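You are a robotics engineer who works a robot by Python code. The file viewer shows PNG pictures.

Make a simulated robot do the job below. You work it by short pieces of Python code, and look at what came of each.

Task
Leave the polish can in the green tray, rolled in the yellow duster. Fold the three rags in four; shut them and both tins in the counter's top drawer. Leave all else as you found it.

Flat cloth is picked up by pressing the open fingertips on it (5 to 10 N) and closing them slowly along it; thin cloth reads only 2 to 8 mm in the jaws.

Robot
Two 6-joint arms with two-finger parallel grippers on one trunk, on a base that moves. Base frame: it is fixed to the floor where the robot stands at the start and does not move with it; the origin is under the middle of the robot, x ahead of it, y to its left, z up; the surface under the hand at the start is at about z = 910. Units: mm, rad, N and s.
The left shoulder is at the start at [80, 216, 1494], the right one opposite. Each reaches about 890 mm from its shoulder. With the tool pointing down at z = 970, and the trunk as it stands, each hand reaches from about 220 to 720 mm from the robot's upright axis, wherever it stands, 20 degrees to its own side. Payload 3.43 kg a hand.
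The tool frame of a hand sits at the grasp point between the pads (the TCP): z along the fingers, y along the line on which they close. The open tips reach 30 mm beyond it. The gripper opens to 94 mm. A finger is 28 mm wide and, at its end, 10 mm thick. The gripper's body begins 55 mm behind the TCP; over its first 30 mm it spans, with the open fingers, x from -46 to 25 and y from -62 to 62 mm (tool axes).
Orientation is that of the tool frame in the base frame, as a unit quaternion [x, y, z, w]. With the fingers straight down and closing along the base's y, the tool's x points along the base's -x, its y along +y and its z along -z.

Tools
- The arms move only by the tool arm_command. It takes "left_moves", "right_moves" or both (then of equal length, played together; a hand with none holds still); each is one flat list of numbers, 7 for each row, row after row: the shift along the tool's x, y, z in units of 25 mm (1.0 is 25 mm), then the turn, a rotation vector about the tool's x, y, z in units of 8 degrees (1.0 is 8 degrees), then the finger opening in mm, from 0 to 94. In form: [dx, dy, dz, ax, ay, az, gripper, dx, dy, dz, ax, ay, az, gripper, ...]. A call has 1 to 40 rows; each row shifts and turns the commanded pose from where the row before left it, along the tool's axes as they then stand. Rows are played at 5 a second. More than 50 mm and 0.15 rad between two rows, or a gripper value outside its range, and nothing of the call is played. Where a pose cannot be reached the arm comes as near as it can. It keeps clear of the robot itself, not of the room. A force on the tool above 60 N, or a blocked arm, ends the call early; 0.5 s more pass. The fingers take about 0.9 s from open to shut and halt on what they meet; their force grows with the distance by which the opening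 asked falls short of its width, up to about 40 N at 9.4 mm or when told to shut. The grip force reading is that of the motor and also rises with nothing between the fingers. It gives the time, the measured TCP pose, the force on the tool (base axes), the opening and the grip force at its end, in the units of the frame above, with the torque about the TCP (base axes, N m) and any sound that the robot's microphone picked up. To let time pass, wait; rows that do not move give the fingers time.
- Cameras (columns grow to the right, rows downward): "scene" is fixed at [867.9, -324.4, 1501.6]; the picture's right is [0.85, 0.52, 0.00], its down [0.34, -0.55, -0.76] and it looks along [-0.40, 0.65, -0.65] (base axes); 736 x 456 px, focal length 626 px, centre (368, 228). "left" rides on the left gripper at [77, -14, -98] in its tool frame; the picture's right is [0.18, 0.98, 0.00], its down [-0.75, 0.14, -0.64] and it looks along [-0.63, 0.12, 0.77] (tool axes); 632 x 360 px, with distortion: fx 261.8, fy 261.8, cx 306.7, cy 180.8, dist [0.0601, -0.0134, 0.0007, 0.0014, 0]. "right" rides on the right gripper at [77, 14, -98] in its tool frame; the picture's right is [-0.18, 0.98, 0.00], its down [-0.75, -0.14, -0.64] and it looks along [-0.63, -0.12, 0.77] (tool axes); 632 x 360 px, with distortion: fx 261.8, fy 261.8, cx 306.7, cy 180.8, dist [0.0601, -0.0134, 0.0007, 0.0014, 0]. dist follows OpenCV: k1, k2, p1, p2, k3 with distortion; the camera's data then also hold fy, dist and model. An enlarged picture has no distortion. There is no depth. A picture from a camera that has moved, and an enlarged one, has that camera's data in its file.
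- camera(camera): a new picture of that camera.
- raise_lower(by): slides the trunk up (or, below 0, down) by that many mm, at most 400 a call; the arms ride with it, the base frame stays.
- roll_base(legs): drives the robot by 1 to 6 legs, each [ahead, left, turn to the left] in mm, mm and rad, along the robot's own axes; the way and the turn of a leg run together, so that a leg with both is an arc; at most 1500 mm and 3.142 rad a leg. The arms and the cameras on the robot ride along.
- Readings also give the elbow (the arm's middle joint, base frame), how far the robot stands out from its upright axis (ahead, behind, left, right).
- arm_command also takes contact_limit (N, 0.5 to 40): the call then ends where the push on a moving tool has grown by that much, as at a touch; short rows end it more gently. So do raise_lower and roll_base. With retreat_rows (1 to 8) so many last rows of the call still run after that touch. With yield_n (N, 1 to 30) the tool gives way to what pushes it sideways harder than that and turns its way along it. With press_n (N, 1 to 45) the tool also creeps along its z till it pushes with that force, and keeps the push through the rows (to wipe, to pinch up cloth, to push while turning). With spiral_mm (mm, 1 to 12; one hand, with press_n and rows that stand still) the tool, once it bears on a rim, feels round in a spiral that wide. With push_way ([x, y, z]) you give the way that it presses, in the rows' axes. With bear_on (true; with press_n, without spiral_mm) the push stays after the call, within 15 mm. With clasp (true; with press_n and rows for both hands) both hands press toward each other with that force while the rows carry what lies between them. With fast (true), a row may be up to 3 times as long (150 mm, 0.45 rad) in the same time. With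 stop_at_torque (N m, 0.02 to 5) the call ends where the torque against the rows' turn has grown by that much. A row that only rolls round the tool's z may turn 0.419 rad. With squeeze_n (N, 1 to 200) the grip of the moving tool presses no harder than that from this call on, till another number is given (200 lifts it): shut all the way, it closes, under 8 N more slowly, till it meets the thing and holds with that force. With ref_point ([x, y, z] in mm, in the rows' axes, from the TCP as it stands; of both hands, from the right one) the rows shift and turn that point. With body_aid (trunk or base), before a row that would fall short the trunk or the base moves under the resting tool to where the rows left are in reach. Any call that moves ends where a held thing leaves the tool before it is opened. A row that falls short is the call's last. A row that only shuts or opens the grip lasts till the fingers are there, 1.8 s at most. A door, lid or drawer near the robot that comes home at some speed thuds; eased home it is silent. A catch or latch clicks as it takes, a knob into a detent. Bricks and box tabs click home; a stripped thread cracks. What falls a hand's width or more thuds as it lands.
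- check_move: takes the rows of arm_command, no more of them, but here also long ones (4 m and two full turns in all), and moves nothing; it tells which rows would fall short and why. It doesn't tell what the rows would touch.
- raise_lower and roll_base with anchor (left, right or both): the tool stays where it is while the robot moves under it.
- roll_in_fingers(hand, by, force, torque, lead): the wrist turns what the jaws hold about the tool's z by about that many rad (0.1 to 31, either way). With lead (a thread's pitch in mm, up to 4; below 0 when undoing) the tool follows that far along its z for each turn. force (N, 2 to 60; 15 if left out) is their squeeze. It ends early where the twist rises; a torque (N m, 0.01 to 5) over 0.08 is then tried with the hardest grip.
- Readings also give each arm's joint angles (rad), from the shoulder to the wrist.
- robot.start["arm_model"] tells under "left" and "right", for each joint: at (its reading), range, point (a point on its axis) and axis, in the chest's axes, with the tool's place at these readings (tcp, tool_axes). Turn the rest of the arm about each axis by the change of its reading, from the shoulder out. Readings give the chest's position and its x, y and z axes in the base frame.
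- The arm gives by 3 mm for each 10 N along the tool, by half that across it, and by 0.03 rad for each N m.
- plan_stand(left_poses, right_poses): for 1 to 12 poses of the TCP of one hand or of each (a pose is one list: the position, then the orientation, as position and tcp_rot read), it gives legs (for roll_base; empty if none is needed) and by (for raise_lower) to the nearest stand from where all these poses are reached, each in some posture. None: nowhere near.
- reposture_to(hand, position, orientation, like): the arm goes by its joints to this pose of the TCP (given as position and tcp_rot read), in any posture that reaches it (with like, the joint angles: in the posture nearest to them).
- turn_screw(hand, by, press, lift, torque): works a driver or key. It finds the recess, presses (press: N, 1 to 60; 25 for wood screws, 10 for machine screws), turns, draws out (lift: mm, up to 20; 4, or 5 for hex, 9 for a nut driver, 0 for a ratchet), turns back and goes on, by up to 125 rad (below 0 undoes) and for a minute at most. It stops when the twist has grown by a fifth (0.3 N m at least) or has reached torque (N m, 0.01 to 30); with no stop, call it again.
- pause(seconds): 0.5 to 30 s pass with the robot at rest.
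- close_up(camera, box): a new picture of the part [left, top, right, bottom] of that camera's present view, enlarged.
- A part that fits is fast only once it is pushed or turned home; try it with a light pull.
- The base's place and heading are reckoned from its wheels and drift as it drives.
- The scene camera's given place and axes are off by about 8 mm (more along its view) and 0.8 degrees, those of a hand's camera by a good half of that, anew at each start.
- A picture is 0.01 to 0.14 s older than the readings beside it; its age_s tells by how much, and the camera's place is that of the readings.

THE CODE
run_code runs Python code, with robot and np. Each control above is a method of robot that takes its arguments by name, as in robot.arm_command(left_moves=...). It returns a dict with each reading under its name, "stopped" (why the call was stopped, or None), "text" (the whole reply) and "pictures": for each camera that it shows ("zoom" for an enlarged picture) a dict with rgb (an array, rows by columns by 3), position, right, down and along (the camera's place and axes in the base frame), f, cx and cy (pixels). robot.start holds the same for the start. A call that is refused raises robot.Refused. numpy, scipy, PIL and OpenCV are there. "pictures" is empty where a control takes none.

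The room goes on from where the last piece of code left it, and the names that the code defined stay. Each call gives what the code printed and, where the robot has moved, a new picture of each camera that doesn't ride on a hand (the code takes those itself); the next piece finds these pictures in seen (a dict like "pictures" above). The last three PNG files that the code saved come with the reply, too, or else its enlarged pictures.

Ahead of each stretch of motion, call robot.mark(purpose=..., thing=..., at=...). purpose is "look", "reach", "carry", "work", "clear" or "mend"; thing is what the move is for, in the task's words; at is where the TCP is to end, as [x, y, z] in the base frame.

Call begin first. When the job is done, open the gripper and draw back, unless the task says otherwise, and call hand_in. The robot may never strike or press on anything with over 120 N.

Request:
begin()

```text
The code runs in /workdir/runs/start0.
time: 0.0
left_position: [468.0, 407.1, 1045.6]
left_tcp_rot: [0.0, 1.0, 0.0, 0.0]
left_wrist_force: [0.0, 0.0, 0.0]
left_wrist_torque: [0.0, 0.0, 0.0]
left_opening: 94.0
left_grip_force: 0.1
left_joint angles: [0.459, 0.257, 0.0, 1.74, 0.0, -1.998, -0.459]
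left_elbow: [195.0, 272.0, 1153.0]
right_position: [585.6, -81.8, 1098.4]
right_tcp_rot: [0.0, 1.0, 0.0, -0.001]
right_wrist_force: [0.0, 0.0, 0.0]
right_wrist_torque: [0.0, 0.0, 0.0]
right_opening: 94.0
right_grip_force: 0.0
right_joint angles: [-0.258, 0.545, 0.0, 1.461, 0.0, -2.007, 0.258]
right_elbow: [292.0, -160.0, 1203.0]
trunk travel left (down, up): [-825.0, 15.0]
robot x, y, heading: [4.5, 1.1, -0.004]
stands out: [630.0, 330.0, 470.0, 300.0]
chest position: [0.4, 0.1, 1493.9]
chest axes: [[1.0, 0.0, -0.0002], [0.0, 1.0, -0.0001], [0.0002, 0.0001, 1.0]]
at 0 s; pictures: scene
```

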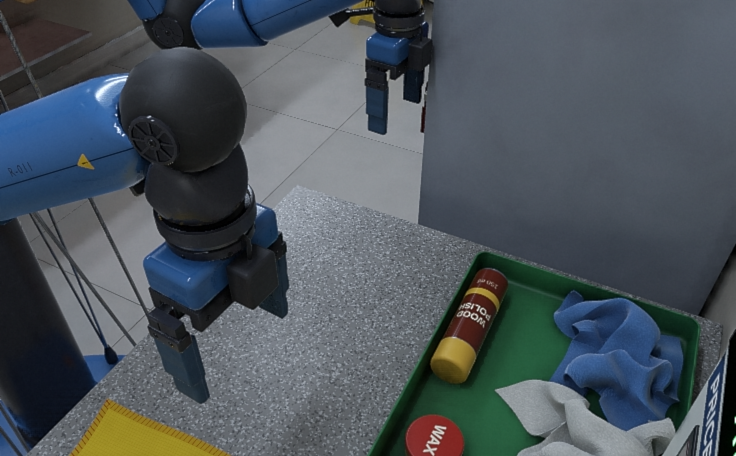

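```python
from PIL import Image
import json
print(robot.start.keys())
print(json.dumps(robot.start["arm_model"],default=str))
def save(p,name,scale=1):
    im=Image.fromarray(p['rgb'])
    if scale!=1: im=im.resize((int(im.width*scale),int(im.height*scale)),Image.LANCZOS)
    im.save(name)
P={}
for c in ['left','right','scene']:
    r=robot.camera(camera=c)
    P[c]=r['pictures'][c]
    print({k:v for k,v in P[c].items() if k!='rgb'})
    save(P[c],c+'.png',2)
```

```text
dict_keys(['stopped', 'text', 'time', 'left_position', 'left_tcp_rot', 'left_wrist_force', 'left_wrist_torque', 'left_opening', 'left_grip_force', 'left_joint angles', 'left_elbow', 'right_position', 'right_tcp_rot', 'right_wrist_force', 'right_wrist_torque', 'right_opening', 'right_grip_force', 'right_joint angles', 'right_elbow', 'trunk travel left (down, up)', 'robot x, y, heading', 'stands out', 'chest position', 'chest axes', 'pictures', 'arm_model'])
{"left": {"at": [0.4585, 0.25709, 0.0, 1.74097, -0.00017, -1.9977, -0.45832], "range": [[-1.8675, 1.8675], [-1.15192, 2.16421], [0.0, 0.0], [0.03491, 2.56563], [-2.86234, 2.86234], [-2.00713, 2.00713], [-3.00197, 3.00197]], "point": [[79.6, 215.5, 102.1], [79.6, 215.5, 0.2], [104.5, 227.8, -104.9], [194.5, 272.2, -340.8], [291.2, 319.9, -332.4], [467.4, 406.9, -242.8], [467.4, 406.9, -312.8]], "axis": [[-0.0002, -0.0001, 1.0], [0.4425, -0.8967, 0.0], [0.0, 0.0, 0.0], [0.4425, -0.8967, 0.0], [-0.816, -0.4027, -0.4146], [0.4426, -0.8967, -0.0001], [-0.0006, -0.0004, 1.0]], "slides": [false, false, false, false, false, false, false], "tcp": [467.5, 406.9, -447.8], "tool_axes": [[-1.0, -0.0001, -0.0006], [-0.0001, 1.0, 0.0004], [0.0006, 0.0004, -1.0]]}, "right": {"at": [-0.25848, 0.54507, 0.0, 1.46136, 0.00035, -2.00748, 0.25866], "range": [[-1.8675, 1.8675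], [-1.15192, 2.16421], [0.0, 0.0], [0.03491, 2.56563], [-2.86234, 2.86234], [-2.00713, 2.00713], [-3.00197, 3.00197]], "point": [[79.6, -215.7, 102.1], [79.6, -215.7, 0.2], [134.1, -201.3, -92.8], [291.9, -159.6, -290.5], [396.1, -132.0, -281.1], [585.4, -82.0, -190.0], [585.3, -82.0, -260.0]], "axis": [[0.0002, 0.0001, -1.0], [0.2557, -0.9668, 0.0], [0.0, 0.0, 0.0], [0.2557, -0.9668, 0.0], [0.8764, 0.2318, 0.4221], [0.2558, -0.9667, -0.0003], [-0.001, 0.0, -1.0]], "slides": [false, false, false, false, false, false, false], "tcp": [585.2, -82.0, -395.0], "tool_axes": [[-1.0, 0.0, 0.001], [0.0, 1.0, 0.0], [-0.001, 0.0, -1.0]]}}
{'position': array([ 390.8,  392.3, 1144. ]), 'right': array([-1.843e-01,  9.829e-01,  5.000e-04]), 'down': array([0.7539, 0.1411, 0.6416]), 'along': array([ 0.6306,  0.1187, -0.767 ]), 'f': 261.8, 'cx': 306.7, 'cy': 180.8, 'fy': 261.8, 'dist': array([ 0.0601, -0.0134,  0.0007,  0.0014,  0.    ]), 'model': 'radial', 'age_s': 0.097}
{'position': array([ 508.9,  -67.8, 1196.3]), 'right': array([ 1.839e-01,  9.829e-01, -3.000e-04]), 'down': array([ 0.7551, -0.1411,  0.6403]), 'along': array([ 0.6293, -0.118 , -0.7681]), 'f': 261.8, 'cx': 306.7, 'cy': 180.8, 'fy': 261.8, 'dist': array([ 0.0601, -0.0134,  0.0007,  0.0014,  0.    ]), 'model': 'radial', 'age_s': 0.071}
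{'position': array([ 867.9, -324.4, 1501.6]), 'right': array([0.8514, 0.5245, 0.    ]), 'down': array([ 0.3411, -0.5538, -0.7596]), 'along': array([-0.3984,  0.6467, -0.6504]), 'f': 626.4, 'cx': 368.0, 'cy': 228.0, 'age_s': 0.079}
at 0 s; pictures: left.png, right.png, scene.png
```

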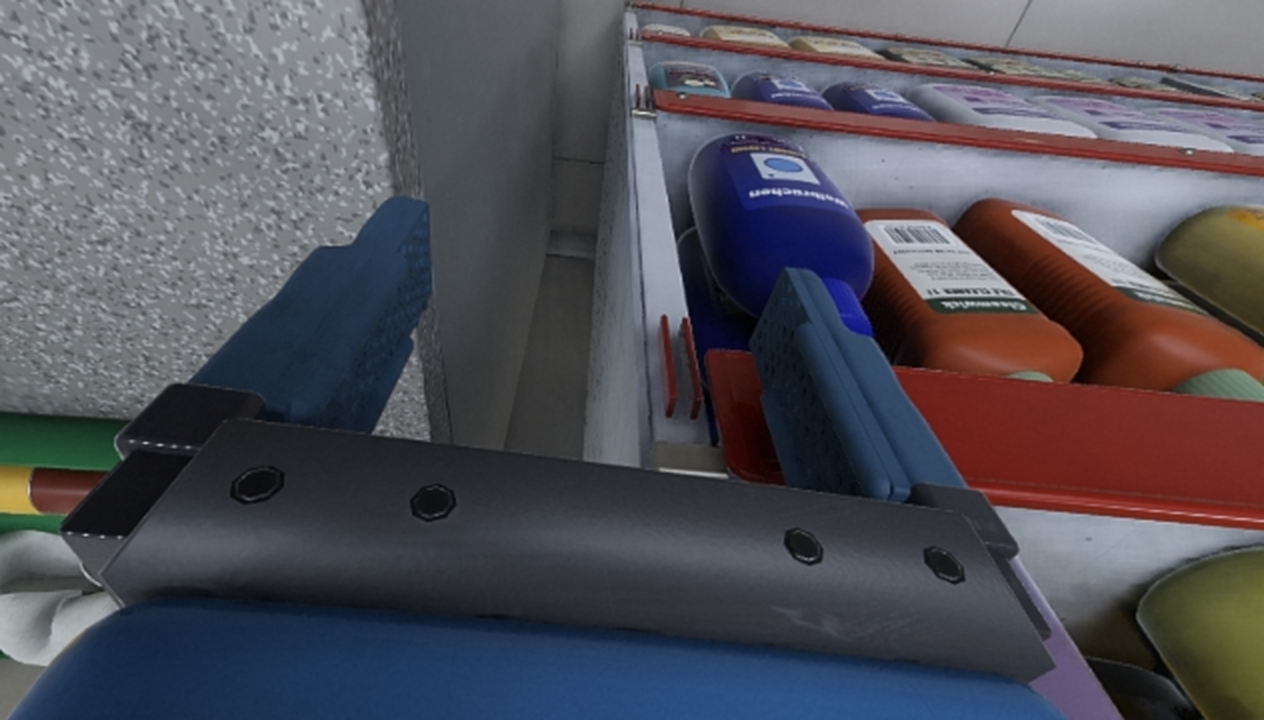

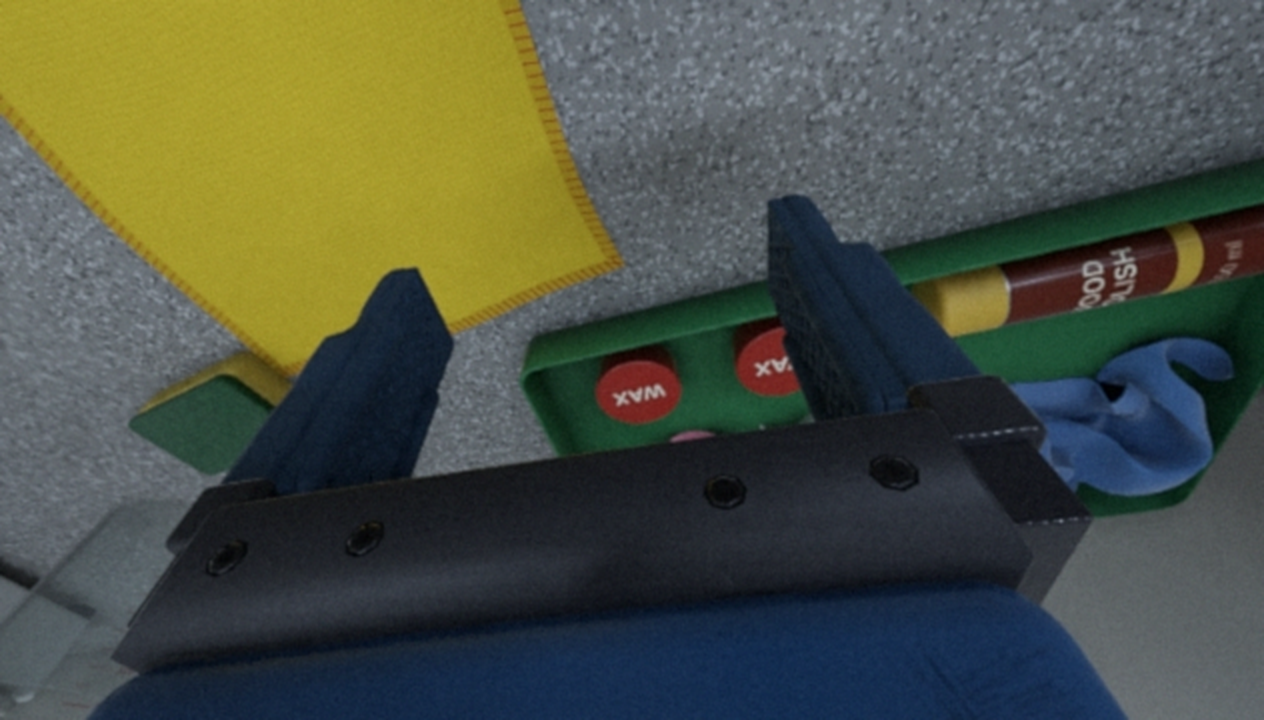

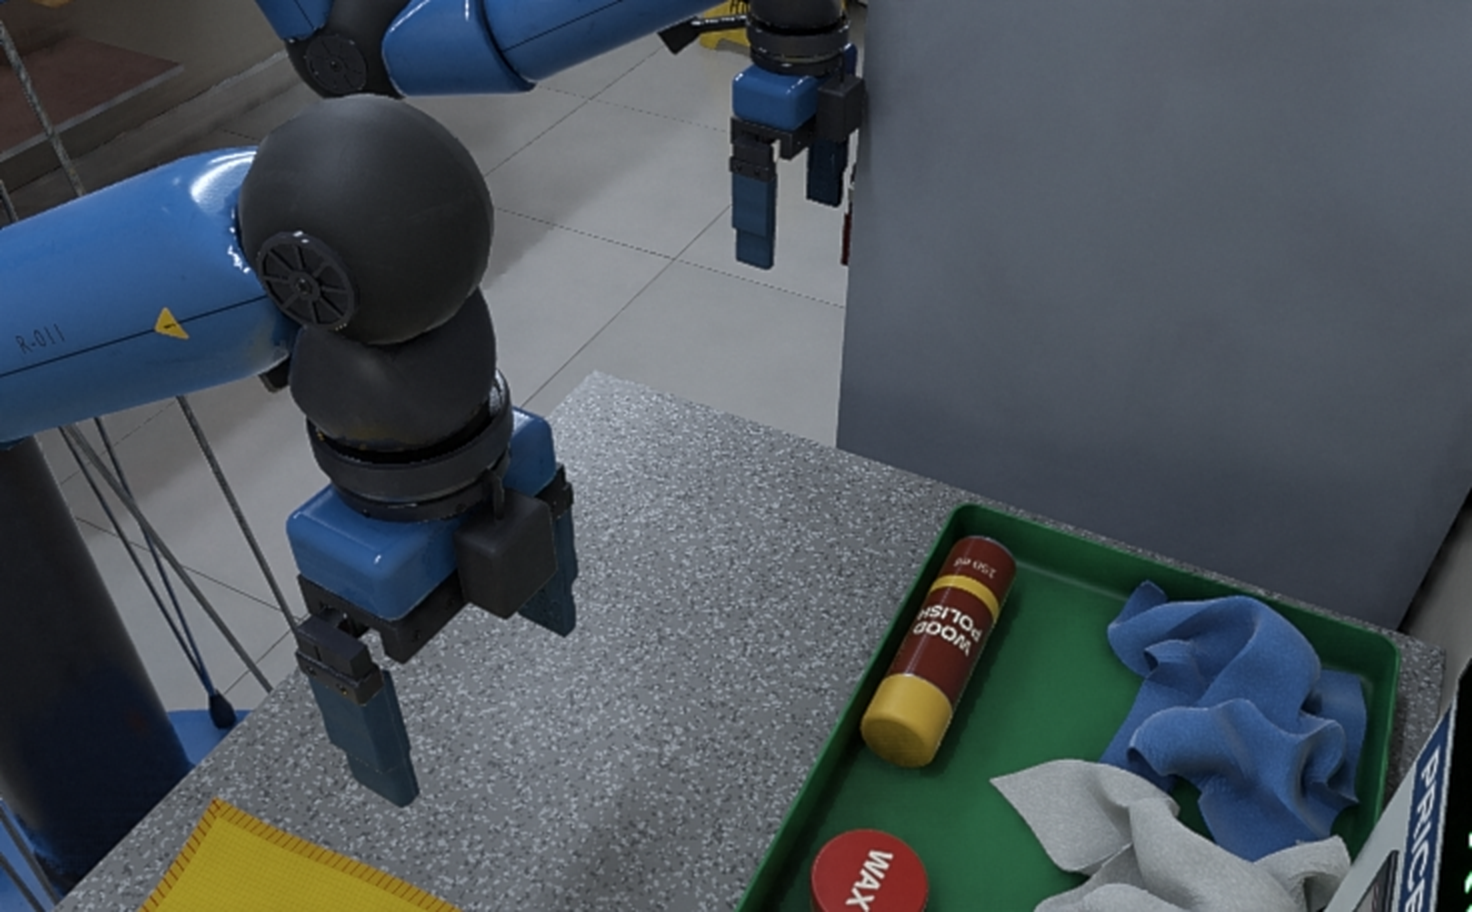

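```python
import cv2
from PIL import ImageDraw
from scipy.spatial.transform import Rotation as Rot
np.set_printoptions(precision=1,suppress=True,linewidth=150)
def proj(p,X):
    X=np.atleast_2d(np.array(X,float)); d=X-p['position']
    z=d@p['along']; x=d@p['right']/z; y=d@p['down']/z
    if 'dist' in p and p['dist'] is not None:
        k1,k2,p1,p2,k3=p['dist']; r2=x*x+y*y
        g=1+k1*r2+k2*r2*r2+k3*r2**3
        xx=x*g+2*p1*x*y+p2*(r2+2*x*x); yy=y*g+p1*(r2+2*y*y)+2*p2*x*y
        bad=r2>3.5
        x,y=np.where(bad,1e3,xx),np.where(bad,1e3,yy)
    u=p['cx']+p['f']*x; v=p['cy']+p.get('fy',p['f'])*y
    u=np.where(z>0,u,-1e4)
    return np.stack([u,v],-1)
def ray(p,u,v):
    x=(u-p['cx'])/p['f']; y=(v-p['cy'])/p.get('fy',p['f'])
    if 'dist' in p and p['dist'] is not None:
        q=cv2.undistortPointsIter(np.array([[[x,y]]],float),np.eye(3),np.array(p['dist'],float),None,None,(3,50,1e-9))[0,0]; x,y=q
    d=np.array(p['along'])+x*np.array(p['right'])+y*np.array(p['down'])
    return d/np.linalg.norm(d)
def hit(p,u,v,z=910):
    d=ray(p,u,v); o=np.array(p['position']); return o+d*(z-o[2])/d[2]
def tri(obs):
    A=np.zeros((3,3));b=np.zeros(3)
    for p,u,v in obs:
        d=ray(p,u,v); M=np.eye(3)-np.outer(d,d); A+=M;b+=M@p['position']
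    X=np.linalg.solve(A,b)
    return X,[float(np.linalg.norm(np.cross(X-p['position'],ray(p,u,v)))) for p,u,v in obs]
def top(p,name=None,z=910,xr=(250,1000),yr=(-650,400),s=1.2,grid=50):
    # picture: up = +x, left = +y
    W=int((yr[1]-yr[0])*s);H=int((xr[1]-xr[0])*s)
    yy=yr[1]-np.arange(W)/s; xx=xr[1]-np.arange(H)/s
    Y,X=np.meshgrid(yy,xx)
    uv=proj(p,np.stack([X.ravel(),Y.ravel(),np.full(X.size,z)],-1)).astype(np.float32)
    im=cv2.remap(p['rgb'],uv[:,0].reshape(H,W)-0.5,uv[:,1].reshape(H,W)-0.5,cv2.INTER_CUBIC)
    I=Image.fromarray(im); D=ImageDraw.Draw(I,'RGBA')
    if grid:
        for x in range(int(np.ceil(xr[0]/grid)*grid),int(xr[1])+1,grid):
            v=(xr[1]-x)*s; D.line([(0,v),(W,v)],fill=(0,255,255,70)); D.text((2,v+1),str(x),fill=(0,255,255,255))
        for y in range(int(np.ceil(yr[0]/grid)*grid),int(yr[1])+1,grid):
            u=(yr[1]-y)*s; D.line([(u,0),(u,H)],fill=(0,255,255,70)); D.text((u+2,2),str(y),fill=(0,255,255,255))
    if name: I.save(name)
    return I
top(P['scene'],'ts.png');top(P['right'],'tr.png');top(P['left'],'tl.png',yr=(-300,750))
```

```text
at 0 s; pictures: ts.png, tr.png, tl.png
```

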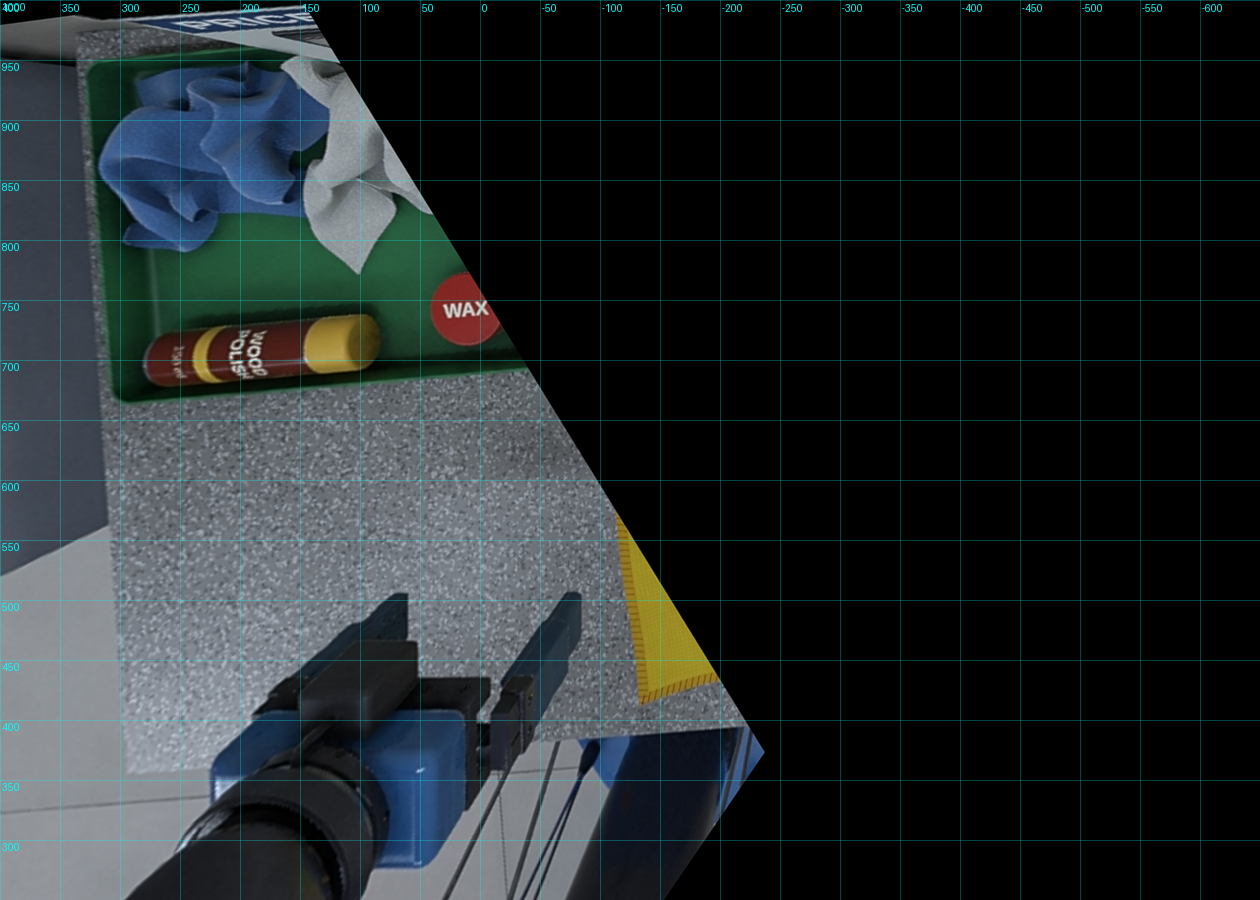

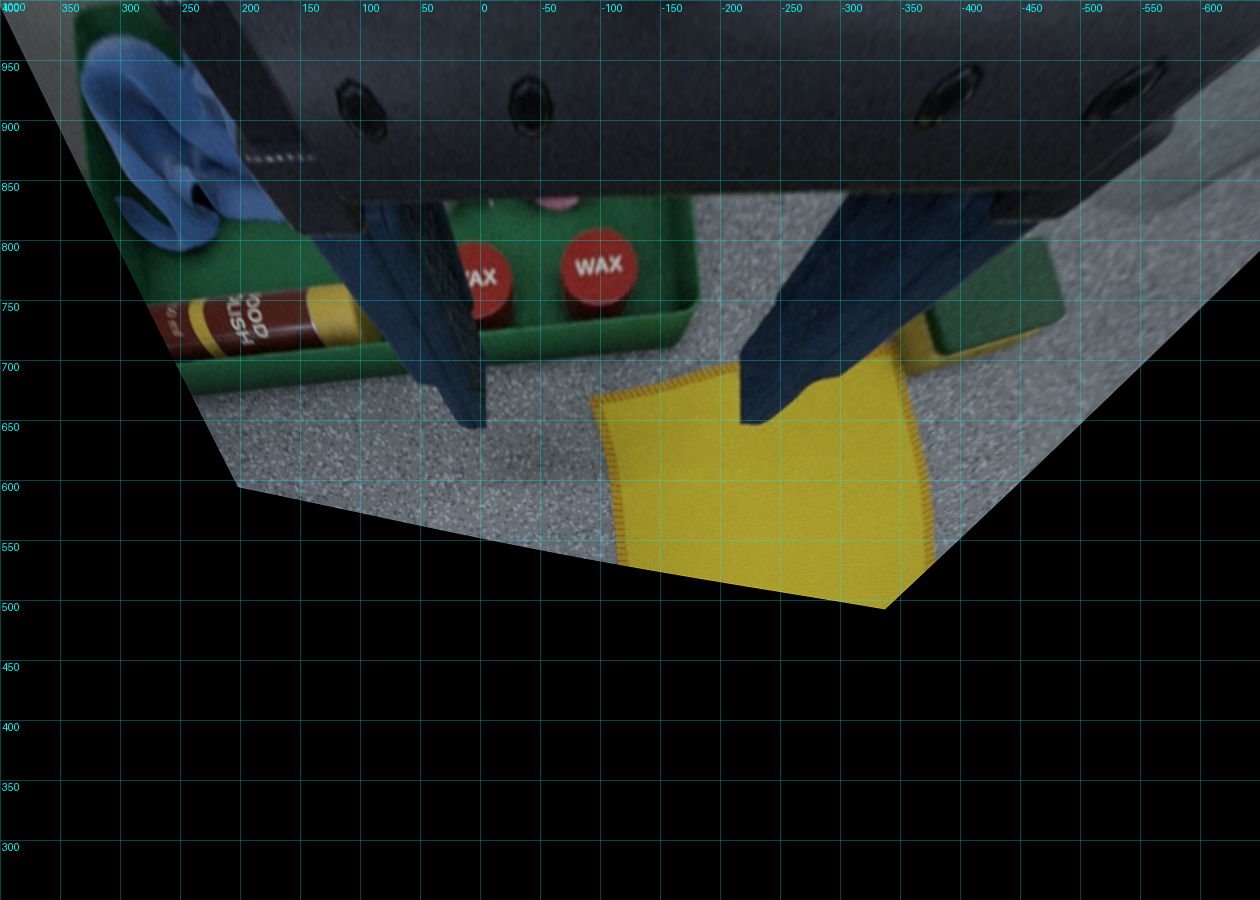

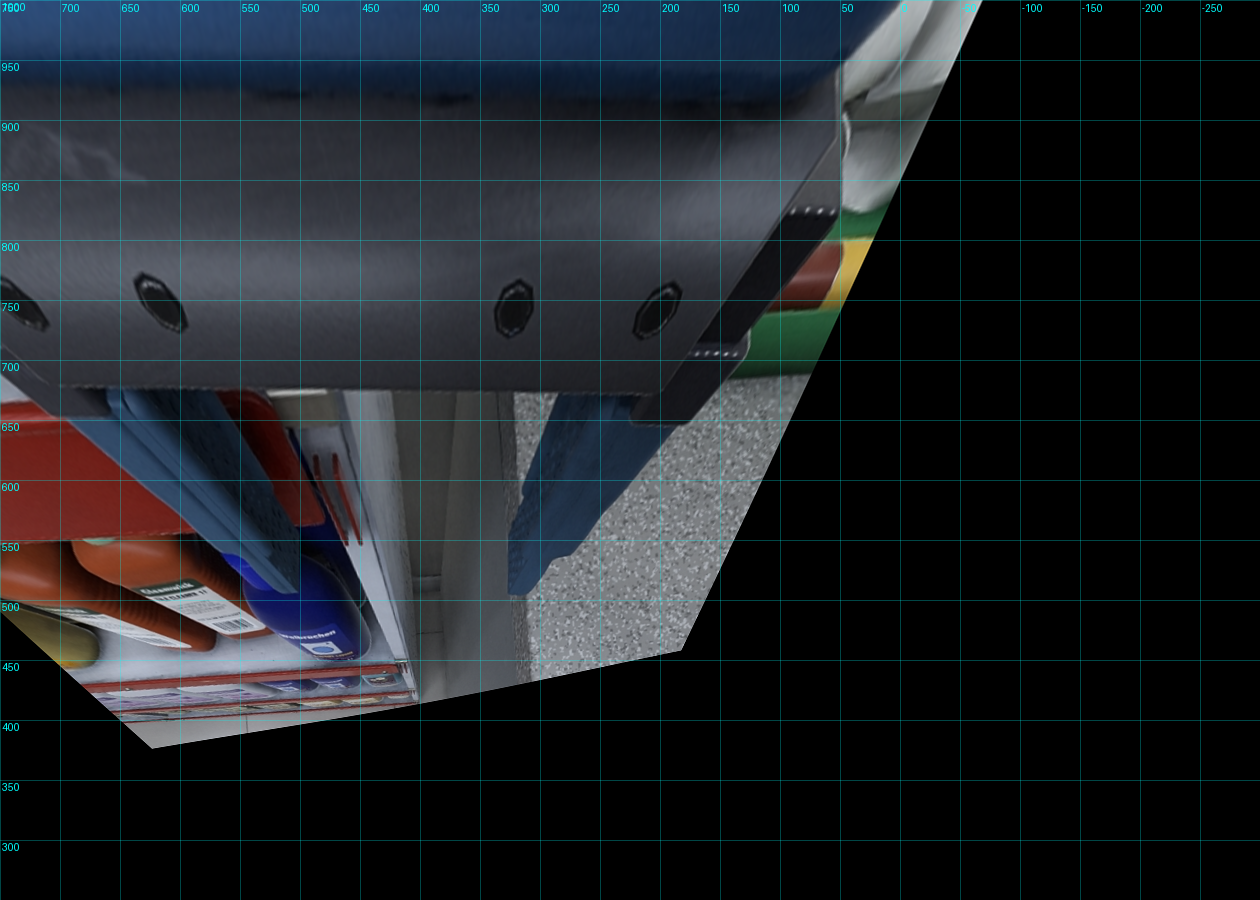

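```python
from scipy.optimize import least_squares
AM=robot.start['arm_model']
def fk(h,q,full=False):
    m=AM[h]; R=np.eye(3); t=np.zeros(3); pts=[]
    for i in range(7):
        p=np.array(m['point'][i]); a=np.array(m['axis'][i],float)
        pts.append(R@p+t)
        if i==2: continue
        Ri=Rot.from_rotvec(a/np.linalg.norm(a)*(q[i]-m['at'][i])).as_matrix()
        t=R@(p-Ri@p)+t; R=R@Ri
    T=R@np.array(m['tcp'])+t; A=R@np.array(m['tool_axes']).T
    return (T,A,np.array(pts)) if full else (T,A)
IDX=[0,1,3,4,5,6]
def ik(h,pos,Rm,chest=(0,0,1494,0),q0=None):
    Rc=Rot.from_euler('z',chest[3]).as_matrix()
    p=Rc.T@(np.array(pos,float)-np.array(chest[:3])); Rr=Rc.T@Rm
    m=AM[h]; q=np.array(m['at'] if q0 is None else q0,float)
    lo=np.array([m['range'][i][0] for i in IDX]);hi=np.array([m['range'][i][1] for i in IDX])
    def f(x):
        qq=q.copy();qq[IDX]=x;T,A=fk(h,qq)
        return np.r_[T-p,200*Rot.from_matrix(A@Rr.T).as_rotvec()]
    s=least_squares(f,np.clip(q[IDX],lo+1e-4,hi-1e-4),bounds=(lo,hi),max_nfev=60)
    q[IDX]=s.x
    el=Rc@fk(h,q,True)[2][3]+np.array(chest[:3])
    return q,float(np.linalg.norm(s.fun)),el
R0=Rot.from_quat([0,1,0,0]).as_matrix()
def ori(yaw=0,tilt=0,tdir=0):
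    # yaw: turn about vertical (deg), then the fingers lean by tilt deg so that they point toward heading tdir
    ax=np.array([np.sin(np.radians(tdir)),-np.cos(np.radians(tdir)),0])
    return Rot.from_rotvec(ax*np.radians(tilt)).as_matrix()@Rot.from_euler('z',yaw,degrees=True).as_matrix()@R0
print(ori(0,30,0)[:,2])
for H in [1494,1420,1350,1300,1250,1200]:
    for tilt in [0,15,30,45]:
        ok=[(x,ik('left',[x,216,935],ori(0,tilt,0),(0,0,H,0))) for x in range(200,1000,20)]
        ok=[(x,r[2][2]) for x,r in ok if r[1]<1]
        print(H,tilt,ok[0][0] if ok else None,ok[-1][0] if ok else None, 'min elbow z',round(min(e for _,e in ok)) if ok else None)
z=robot.close_up(camera='scene',box=[420,230,736,456]); save(z['pictures']['zoom'],'z1.png')
```

```text
[ 0.5  0.  -0.9]
1494 0 200 660 min elbow z 1130
1494 15 200 700 min elbow z 1130
1494 30 200 740 min elbow z 1130
1494 45 200 760 min elbow z 1130
1420 0 200 700 min elbow z 1056
1420 15 200 740 min elbow z 1056
1420 30 200 780 min elbow z 1056
1420 45 200 800 min elbow z 1056
1350 0 580 720 min elbow z 1043
1350 15 300 780 min elbow z 986
1350 30 320 820 min elbow z 986
1350 45 220 840 min elbow z 986
1300 0 640 740 min elbow z 1041
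1300 15 520 780 min elbow z 956
1300 30 380 840 min elbow z 936
1300 45 380 860 min elbow z 936
1250 0 680 740 min elbow z 1039
1250 15 620 800 min elbow z 959
1250 30 420 840 min elbow z 886
1250 45 440 880 min elbow z 886
1200 0 720 760 min elbow z 1052
1200 15 680 800 min elbow z 963
1200 30 560 860 min elbow z 875
1200 45 480 880 min elbow z 839
at 0 s; pictures: z1.png
```

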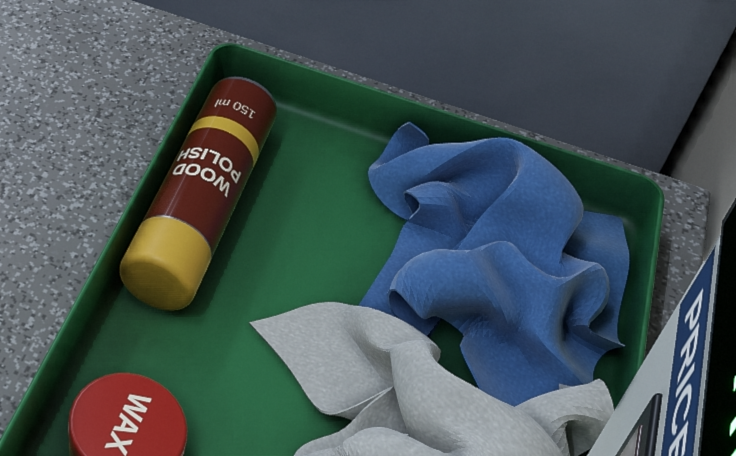

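```python
z=robot.close_up(camera='right',box=[240,90,632,300]); ZR=z['pictures']['zoom']; save(ZR,'z1.png',2); print({k:v for k,v in ZR.items() if k!='rgb'},ZR['rgb'].shape)
z=robot.close_up(camera='scene',box=[380,230,736,456]); ZS=z['pictures']['zoom']; save(ZS,'z2.png',2); print({k:v for k,v in ZS.items() if k!='rgb'},ZS['rgb'].shape)
z=robot.close_up(camera='right',box=[0,120,260,360]); ZR2=z['pictures']['zoom']; save(ZR2,'z3.png',2)
```

```text
{'position': array([ 508.9,  -67.8, 1196.3]), 'right': array([ 0.2,  1. , -0. ]), 'down': array([ 0.8, -0.1,  0.6]), 'along': array([ 0.6, -0.1, -0.8]), 'f': 443.8, 'cx': 112.7, 'cy': 155.3, 'age_s': 0.071} (357, 632, 3)
{'position': array([ 867.9, -324.4, 1501.6]), 'right': array([0.9, 0.5, 0. ]), 'down': array([ 0.3, -0.6, -0.8]), 'along': array([-0.4,  0.6, -0.7]), 'f': 1263.9, 'cx': -6.5, 'cy': -4.0, 'age_s': 0.079} (456, 736, 3)
at 0 s; pictures: z1.png, z2.png, z3.png
```

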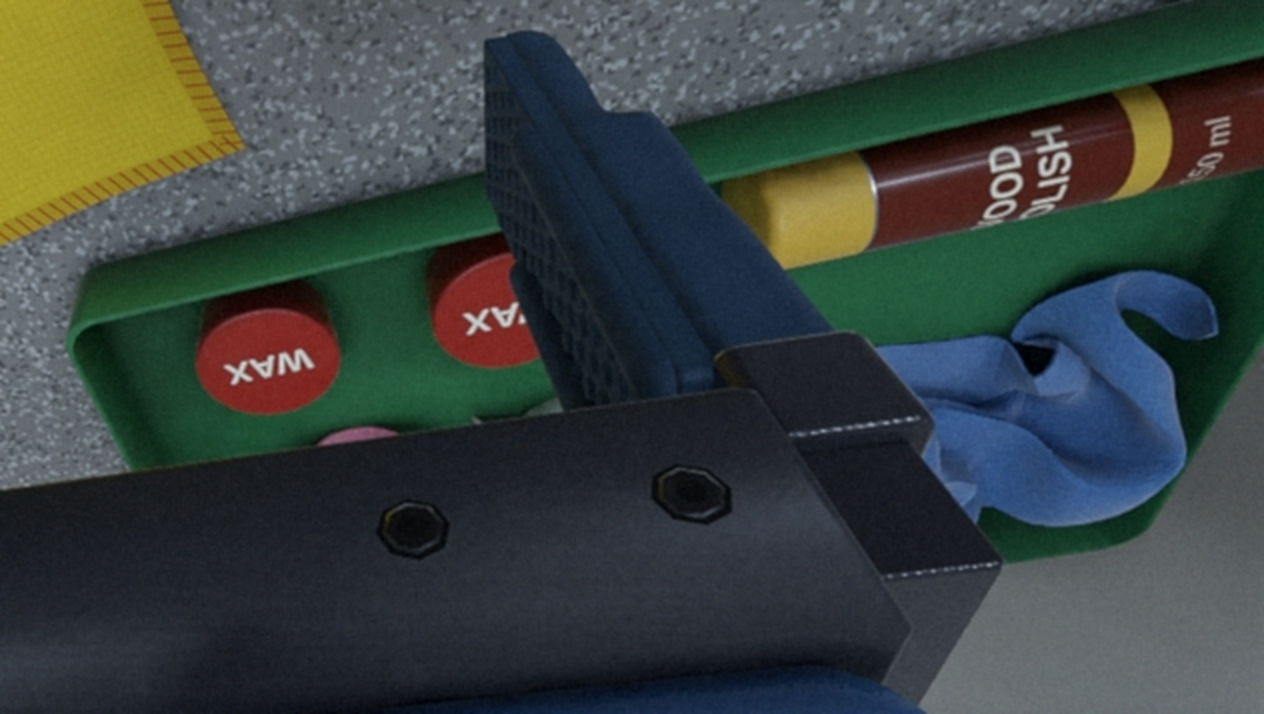

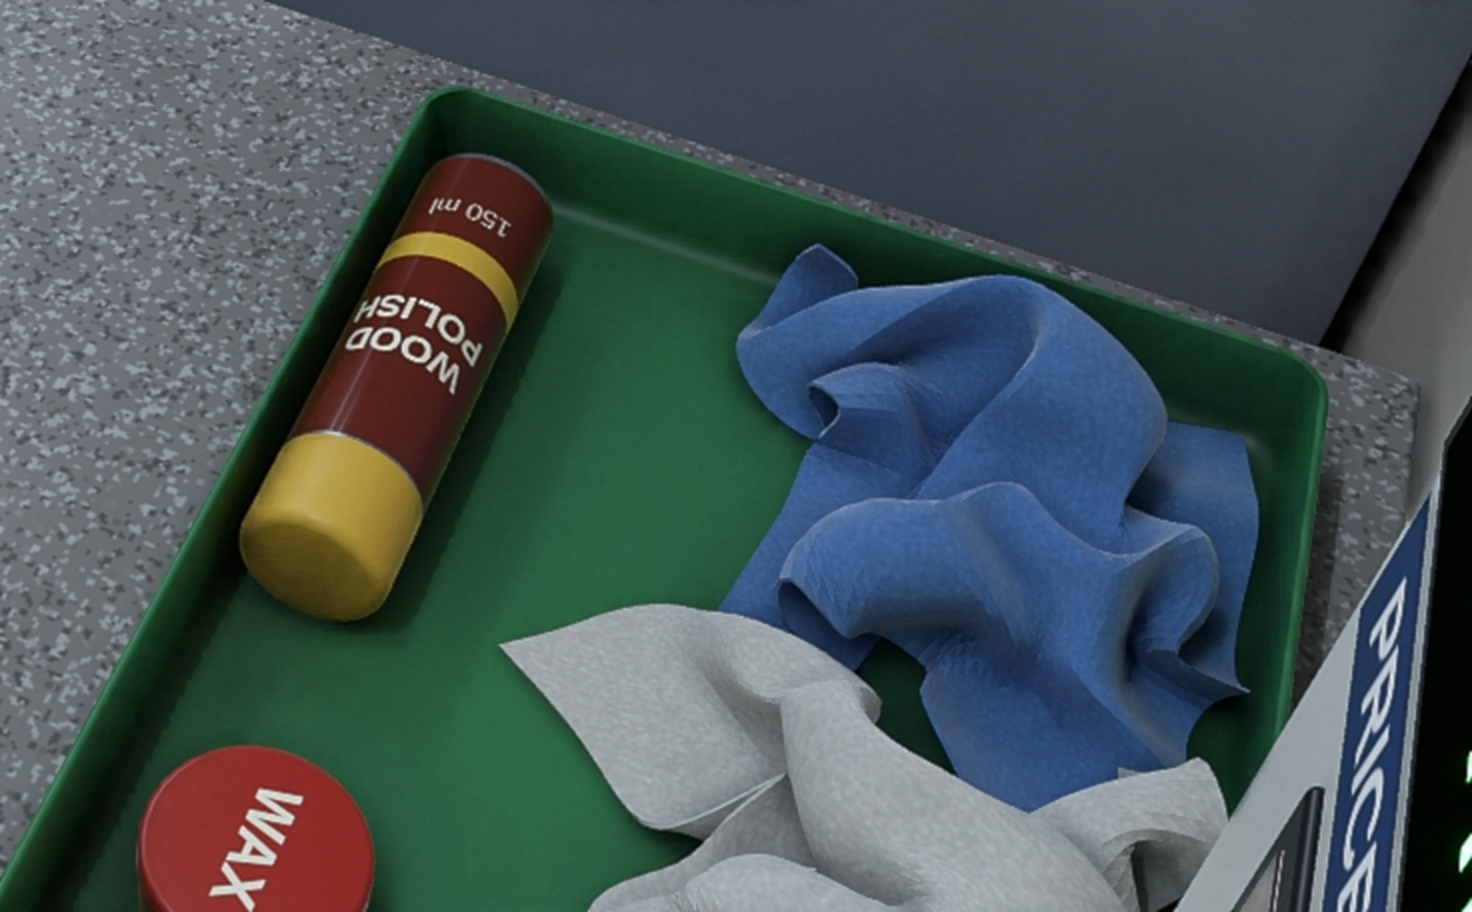

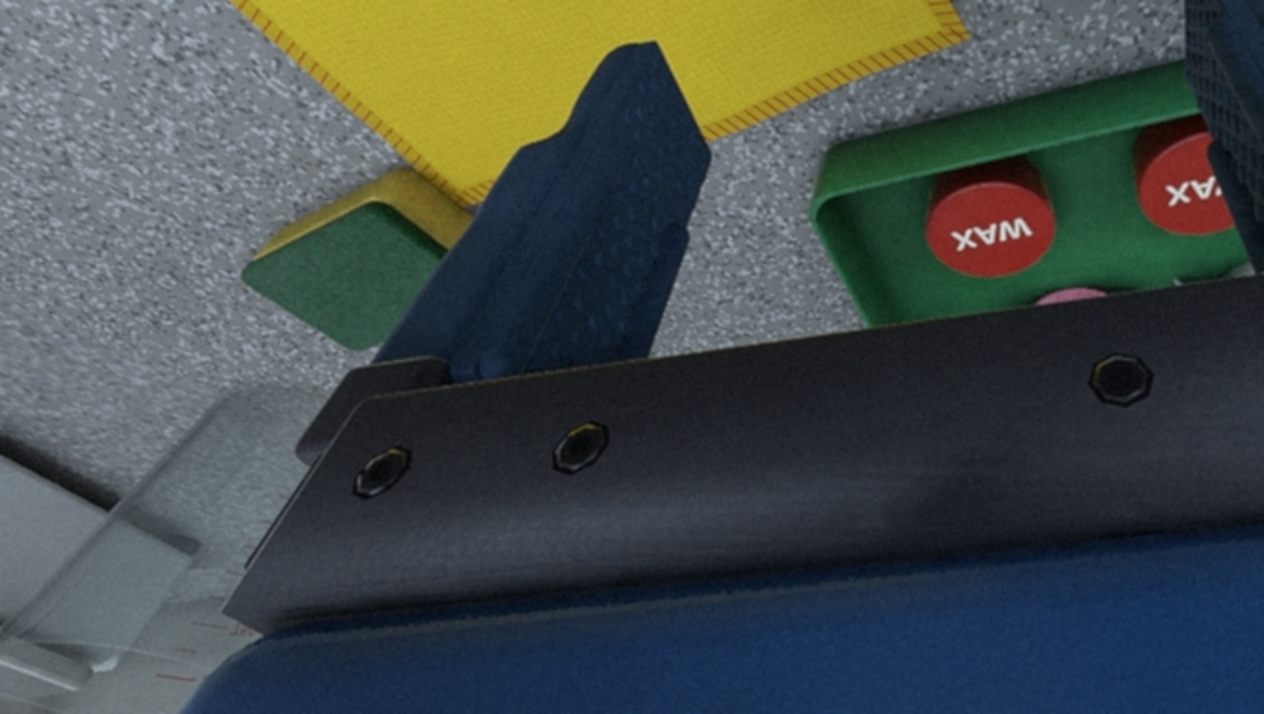

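```python
print('X of WAX',tri([(ZR,478/2,323/2),(ZS,235/2,880/2)]))
print('W of WOOD',tri([(ZR,1012/2,222/2),(ZS,447/2,378/2)]))
print('D of WOOD',tri([(ZR,1003/2,155/2),(ZS,358/2,338/2)]))
print('H',tri([(ZR,1048/2,134/2),(ZS,370/2,310/2)]))
print('blue corner',tri([(ZR,1215/2,337/2),(ZS,820/2,244/2)]))
for z in [910,945,950,955]:
    print(z,'rim S',hit(ZS,200/2,510/2,z),hit(ZS,400/2,150/2,z),hit(ZS,20/2,860/2,z),'rim R',hit(ZR,720/2,183/2,z),hit(ZR,1240/2,62/2,z),hit(ZR,120/2,315/2,z),'left rim',hit(ZS,500/2,95/2,z),hit(ZS,1280/2,352/2,z), 'back',hit(ZS,1322/2,420/2,z),hit(ZS,1290/2,700/2,z))
print('front foot R',hit(ZR,700/2,123/2),hit(ZR,1150/2,15/2),hit(ZR,120/2,262/2))
for z in [932,936]:
  print('can',z,hit(ZS,315/2,560/2,z),hit(ZS,490/2,205/2,z),'width',hit(ZS,290/2,432/2,z),hit(ZS,428/2,492/2,z))
print('tins',hit(ZS,255/2,848/2,940),hit(ZR,268/2,360/2,940))
print('duster',hit(ZR,243/2,147/2),hit(P['scene'],218/2,801/2),hit(ZR2,465/2,203/2))
```

```text
X of WAX (array([747.4, -12.9, 934.6]), [0.17327548188921807, 0.17327548188911815])
W of WOOD (array([727. , 162.3, 940.6]), [4.088367618773058, 4.088367618773074])
D of WOOD (array([699.7, 155.5, 941.5]), [0.8559118452116865, 0.8559118452119633])
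H (array([696.9, 170.6, 937.6]), [0.9902880976529477, 0.9902880976531185])
blue corner (array([803.1, 266.9, 939.3]), [0.4478046872930544, 0.4478046872931329])
910 rim S [679.5  99.4 910. ] [666.2 267.1 910. ] [692.5 -23.6 910. ] rim R [716.3  81.9 910. ] [698.6 247.9 910. ] [ 737.7 -155.9  910. ] left rim [684.1 309.9 910. ] [934.7 327.7 910. ] back [950.7 305.9 910. ] [961.1 197.8 910. ]
945 rim S [690.6  74.3 945. ] [678.1 232.1 945. ] [702.9 -41.4 945. ] rim R [690.9  63.6 945. ] [675.4 209.3 945. ] [ 709.7 -145.1  945. ] left rim [694.9 272.4 945. ] [930.8 289.1 945. ] back [945.8 268.6 945. ] [955.6 166.9 945. ]
950 rim S [692.2  70.7 950. ] [679.8 227.1 950. ] [704.4 -43.9 950. ] rim R [687.3  61.  950. ] [672.1 203.8 950. ] [ 705.7 -143.6  950. ] left rim [696.5 267.1 950. ] [930.2 283.6 950. ] back [945.1 263.3 950. ] [954.8 162.5 950. ]
955 rim S [693.8  67.2 955. ] [681.5 222.1 955. ] [705.8 -46.4 955. ] rim R [683.7  58.4 955. ] [668.8 198.3 955. ] [ 701.7 -142.1  955. ] left rim [698.1 261.7 955. ] [929.6 278.1 955. ] back [944.4 257.9 955. ] [954.  158.1 955. ]
front foot R [688.9  70.8 910. ] [675.  210.1 910. ] [ 710.7 -148.7  910. ]
can 932 [721.3  85.1 932. ] [708.2 237.2 932. ] width [695.4 121.9 932. ] [738.1 122.8 932. ]
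can 936 [722.4  82.2 936. ] [709.4 233.3 936. ] width [696.6 118.7 936. ] [739.1 119.7 936. ]
tins [748.7  -5.9 940. ] [746.9 -95.3 940. ]
duster [668.4 -91.2 910. ] [ 416.1 -133.5  910. ] [ 712.4 -343.   910. ]
at 0 s; pictures: none, as the robot has not moved
```

```python
from scipy.spatial.transform import Slerp
from scipy.interpolate import PchipInterpolator
S={'last':robot.start}
def upd(r):
    if 'left_position' in r: S['last']=r
    return r
def pose(h):
    r=S['last']; return np.array(r[h+'_position'],float),Rot.from_quat(r[h+'_tcp_rot']).as_matrix()
def chest():
    r=S['last']; c=r['chest position']; a=np.array(r['chest axes']); return (c[0],c[1],c[2],float(np.arctan2(a[0][1],a[0][0])))
GR={'left':94.,'right':94.}
def dense(h,wps,start=None):
    # wps: list of (pos, R or None, grip or None); a smooth curve through them
    p,R=start if start is not None else pose(h)
    ps=[p];Rs=[R];gs=[GR[h]]
    for w in wps:
        ps.append(np.array(w[0],float) if w[0] is not None else ps[-1]); Rs.append(w[1] if len(w)>1 and w[1] is not None else Rs[-1]); gs.append(w[2] if len(w)>2 and w[2] is not None else gs[-1])
    return np.array(ps),Rot.from_matrix(np.array(Rs)),np.array(gs,float)
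def seglen(ps,Rs,v,w):
    return np.maximum(np.maximum(np.linalg.norm(np.diff(ps,axis=0),axis=1)/v,(Rs[1:]*Rs[:-1].inv()).magnitude()/w),0.3)
def plan(left=None,right=None,v=30,w=0.11,ease=True,n=None):
    D={h:dense(h,x) for h,x in (('left',left),('right',right)) if x}
    L={h:seglen(d[0],d[1],v,w) for h,d in D.items()}
    if len(D)==2 and len(L['left'])==len(L['right']):
        m=np.maximum(L['left'],L['right']); L={'left':m,'right':m}
    T=max(l.sum() for l in L.values())
    N=n or int(np.ceil(T+(1.5 if ease else 0)))
    k=np.arange(1,N+1)
    sp=np.minimum(1,np.minimum(k,N+1-k)/2.5) if ease else np.ones(N)
    s=np.r_[0,np.cumsum(sp)/sp.sum()]; s[-1]=1
    out={}
    for h,(ps,Rs,gs) in D.items():
        t=np.r_[0,np.cumsum(L[h])]/L[h].sum(); t[-1]=1
        out[h]=(PchipInterpolator(t,ps)(s),Slerp(t,Rs)(s).as_matrix(),np.interp(s,t,gs))
    return out
def rows_of(tr):
    ps,Rs,gs=tr; o=[]
    for i in range(1,len(ps)):
        o+=list(Rs[i-1].T@(ps[i]-ps[i-1])/25)+list(Rot.from_matrix(Rs[i-1].T@Rs[i]).as_rotvec()/np.radians(8))+[float(np.clip(gs[i],0,94))]
    return [float(x) for x in o]
def show(r):
    print('t',r.get('time'),'stopped:',r.get('stopped'),'chest',r.get('chest position'))
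    for h in ('left','right'):
        R=Rot.from_quat(r[h+'_tcp_rot']).as_matrix()
        print(' ',h,r[h+'_position'],'z',np.round(R[:,2],2).tolist(),'y',np.round(R[:,1],2).tolist(),'F',r[h+'_wrist_force'],'open',r[h+'_opening'],'gf',r[h+'_grip_force'])
    for k in r:
        if k not in robot.start: print('  ',k,r[k])
def chk(left=None,right=None,**k):
    pl=plan(left,right,**k); r=robot.check_move(**{h+'_moves':rows_of(t) for h,t in pl.items()}); print(len(list(pl.values())[0][0])-1,'rows:',r['text']); return r
def go(left=None,right=None,v=30,w=0.11,ease=True,n=None,hold=0,quiet=False,**kw):
    pl=plan(left,right,v,w,ease,n); rows={h:rows_of(t)+[0,0,0,0,0,0,float(t[2][-1])]*hold for h,t in pl.items()}
    N=len(list(rows.values())[0])//7
    for a in range(0,N,40):
        r=upd(robot.arm_command(**{h+'_moves':x[a*7:(a+40)*7] for h,x in rows.items()},**kw))
        if r['stopped']: break
    for h,t in pl.items():
        GR[h]=float(t[2][-1])
        if not quiet: print(h,'miss',np.round(pose(h)[0]-t[0][-1],1),'ang',round(float(np.degrees(Rot.from_matrix(pose(h)[1]@t[1][-1].T).magnitude())),1))
    if not quiet: show(r)
    return r
def cam(c):
    r=robot.camera(camera=c); P[c]=r['pictures'][c]; return P[c]
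def flip(p,name,scale=2):
    im=Image.fromarray(p['rgb'][::-1,::-1]); im.resize((im.width*scale,im.height*scale),Image.LANCZOS).save(name)
for H in [1494,1450,1420,1400,1380,1360]:
  for tilt in [0,20,40]:
    s=''
    for z in [940,1000,1080,1160,1240]:
        ok=[x for x in range(200,900,20) if ik('left',[x,216,z],ori(0,tilt,0),(0,0,H,0))[1]<1]
        s+=f' z{z}:{(ok[0],ok[-1],len(ok)) if ok else None}'
    print(H,tilt,s)
```

```text
1494 0  z940:(200, 660, 24) z1000:(200, 700, 26) z1080:(580, 720, 8) z1160:(680, 740, 4) z1240:(720, 760, 3)
1494 20  z940:(200, 720, 27) z1000:(200, 760, 29) z1080:(300, 780, 25) z1160:(540, 820, 15) z1240:(660, 820, 9)
1494 40  z940:(200, 760, 29) z1000:(200, 800, 31) z1080:(300, 840, 28) z1160:(420, 860, 23) z1240:(460, 880, 22)
1450 0  z940:(200, 680, 25) z1000:(200, 700, 15) z1080:(640, 740, 6) z1160:(700, 740, 3) z1240:(740, 760, 2)
1450 20  z940:(200, 740, 28) z1000:(220, 780, 29) z1080:(360, 800, 23) z1160:(620, 820, 11) z1240:(700, 820, 7)
1450 40  z940:(200, 780, 30) z1000:(200, 820, 32) z1080:(380, 860, 25) z1160:(460, 880, 22) z1240:(540, 880, 18)
1420 0  z940:(200, 700, 26) z1000:(580, 720, 8) z1080:(660, 740, 5) z1160:(720, 760, 3) z1240:(740, 760, 2)
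1420 20  z940:(200, 760, 29) z1000:(300, 780, 25) z1080:(520, 800, 15) z1160:(660, 820, 9) z1240:(720, 820, 6)
1420 40  z940:(200, 800, 31) z1000:(260, 840, 30) z1080:(420, 860, 23) z1160:(460, 880, 22) z1240:(600, 880, 15)
1400 0  z940:(200, 700, 19) z1000:(600, 720, 7) z1080:(680, 740, 4) z1160:(720, 760, 3) z1240:(760, 760, 1)
1400 20  z940:(200, 780, 30) z1000:(320, 800, 25) z1080:(560, 820, 14) z1160:(680, 820, 8) z1240:(740, 820, 5)
1400 40  z940:(200, 820, 32) z1000:(340, 840, 26) z1080:(440, 860, 22) z1160:(480, 880, 21) z1240:(620, 880, 14)
1380 0  z940:(220, 720, 12) z1000:(620, 740, 7) z1080:(700, 740, 3) z1160:(740, 760, 2) z1240:(760, 760, 1)
1380 20  z940:(260, 780, 27) z1000:(340, 800, 24) z1080:(600, 820, 12) z1160:(700, 820, 7) z1240:(740, 820, 5)
1380 40  z940:(200, 820, 32) z1000:(360, 840, 25) z1080:(440, 880, 23) z1160:(520, 880, 19) z1240:(640, 880, 13)
1360 0  z940:(580, 720, 8) z1000:(660, 740, 5) z1080:(720, 760, 3) z1160:(740, 760, 2) z1240:None
1360 20  z940:(300, 780, 25) z1000:(360, 800, 23) z1080:(640, 820, 10) z1160:(700, 820, 7) z1240:(760, 820, 4)
1360 40  z940:(260, 840, 30) z1000:(400, 860, 24) z1080:(460, 880, 22) z1160:(560, 880, 17) z1240:(660, 880, 12)
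at 0 s; pictures: none, as the robot has not moved
```

```python
W=[([345,275,1035],ori(-45,4,0),94)]
r=chk(left=W)
robot.mark(purpose='look',thing="counter's top drawer",at=[345,275,1035])
r=go(left=W)
print(r['text'])
p=cam('left'); flip(p,'l.png')
```

```text
9 rows: every row is in reach
left miss [ 0.2 -0.3  0.7] ang 0.2
t 2.2 stopped: None chest [0.2, -0.0, 1493.9]
  left [345.2, 274.7, 1035.7] z [0.07, 0.0, -1.0] y [0.7, 0.71, 0.05] F [1.5, 1.9, 0.6] open 94.0 gf 0.0
  right [585.5, -82.1, 1098.5] z [-0.0, 0.0, -1.0] y [0.0, 1.0, 0.0] F [1.2, 1.2, -2.4] open 94.0 gf 0.2
   left joints allow a turn about the tool's z of [1.92, -4.014]
time: 2.2
left_position: [345.2, 274.7, 1035.7]
left_tcp_rot: [0.382, 0.924, 0.015, 0.031]
left_wrist_force: [1.5, 1.9, 0.6]
left_wrist_torque: [-0.07, 0.27, -0.09]
left_opening: 94.0
left_grip_force: 0.0
left_joint angles: [0.229, -0.22, 0.0, 2.253, 0.012, -1.963, -1.007]
left_elbow: [38.0, 206.0, 1132.0]
right_position: [585.5, -82.1, 1098.5]
right_tcp_rot: [0.0, 1.0, 0.0, -0.001]
right_wrist_force: [1.2, 1.2, -2.4]
right_wrist_torque: [-0.21, 0.15, 0.03]
right_opening: 94.0
right_grip_force: 0.2
right_joint angles: [-0.258, 0.545, 0.0, 1.461, 0.0, -2.007, 0.258]
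right_elbow: [292.0, -160.0, 1203.0]
left joints allow a turn about the tool's z of: [1.92, -4.014]
trunk travel left (down, up): [-825.0, 15.0]
robot x, y, heading: [4.5, 1.1, -0.004]
stands out: [630.0, 330.0, 340.0, 300.0]
chest position: [0.2, -0.0, 1493.9]
chest axes: [[1.0, 0.0, -0.0002], [0.0, 1.0, 0.0], [0.0002, 0.0, 1.0]]
at 2 s; pictures: scene, l.png
```

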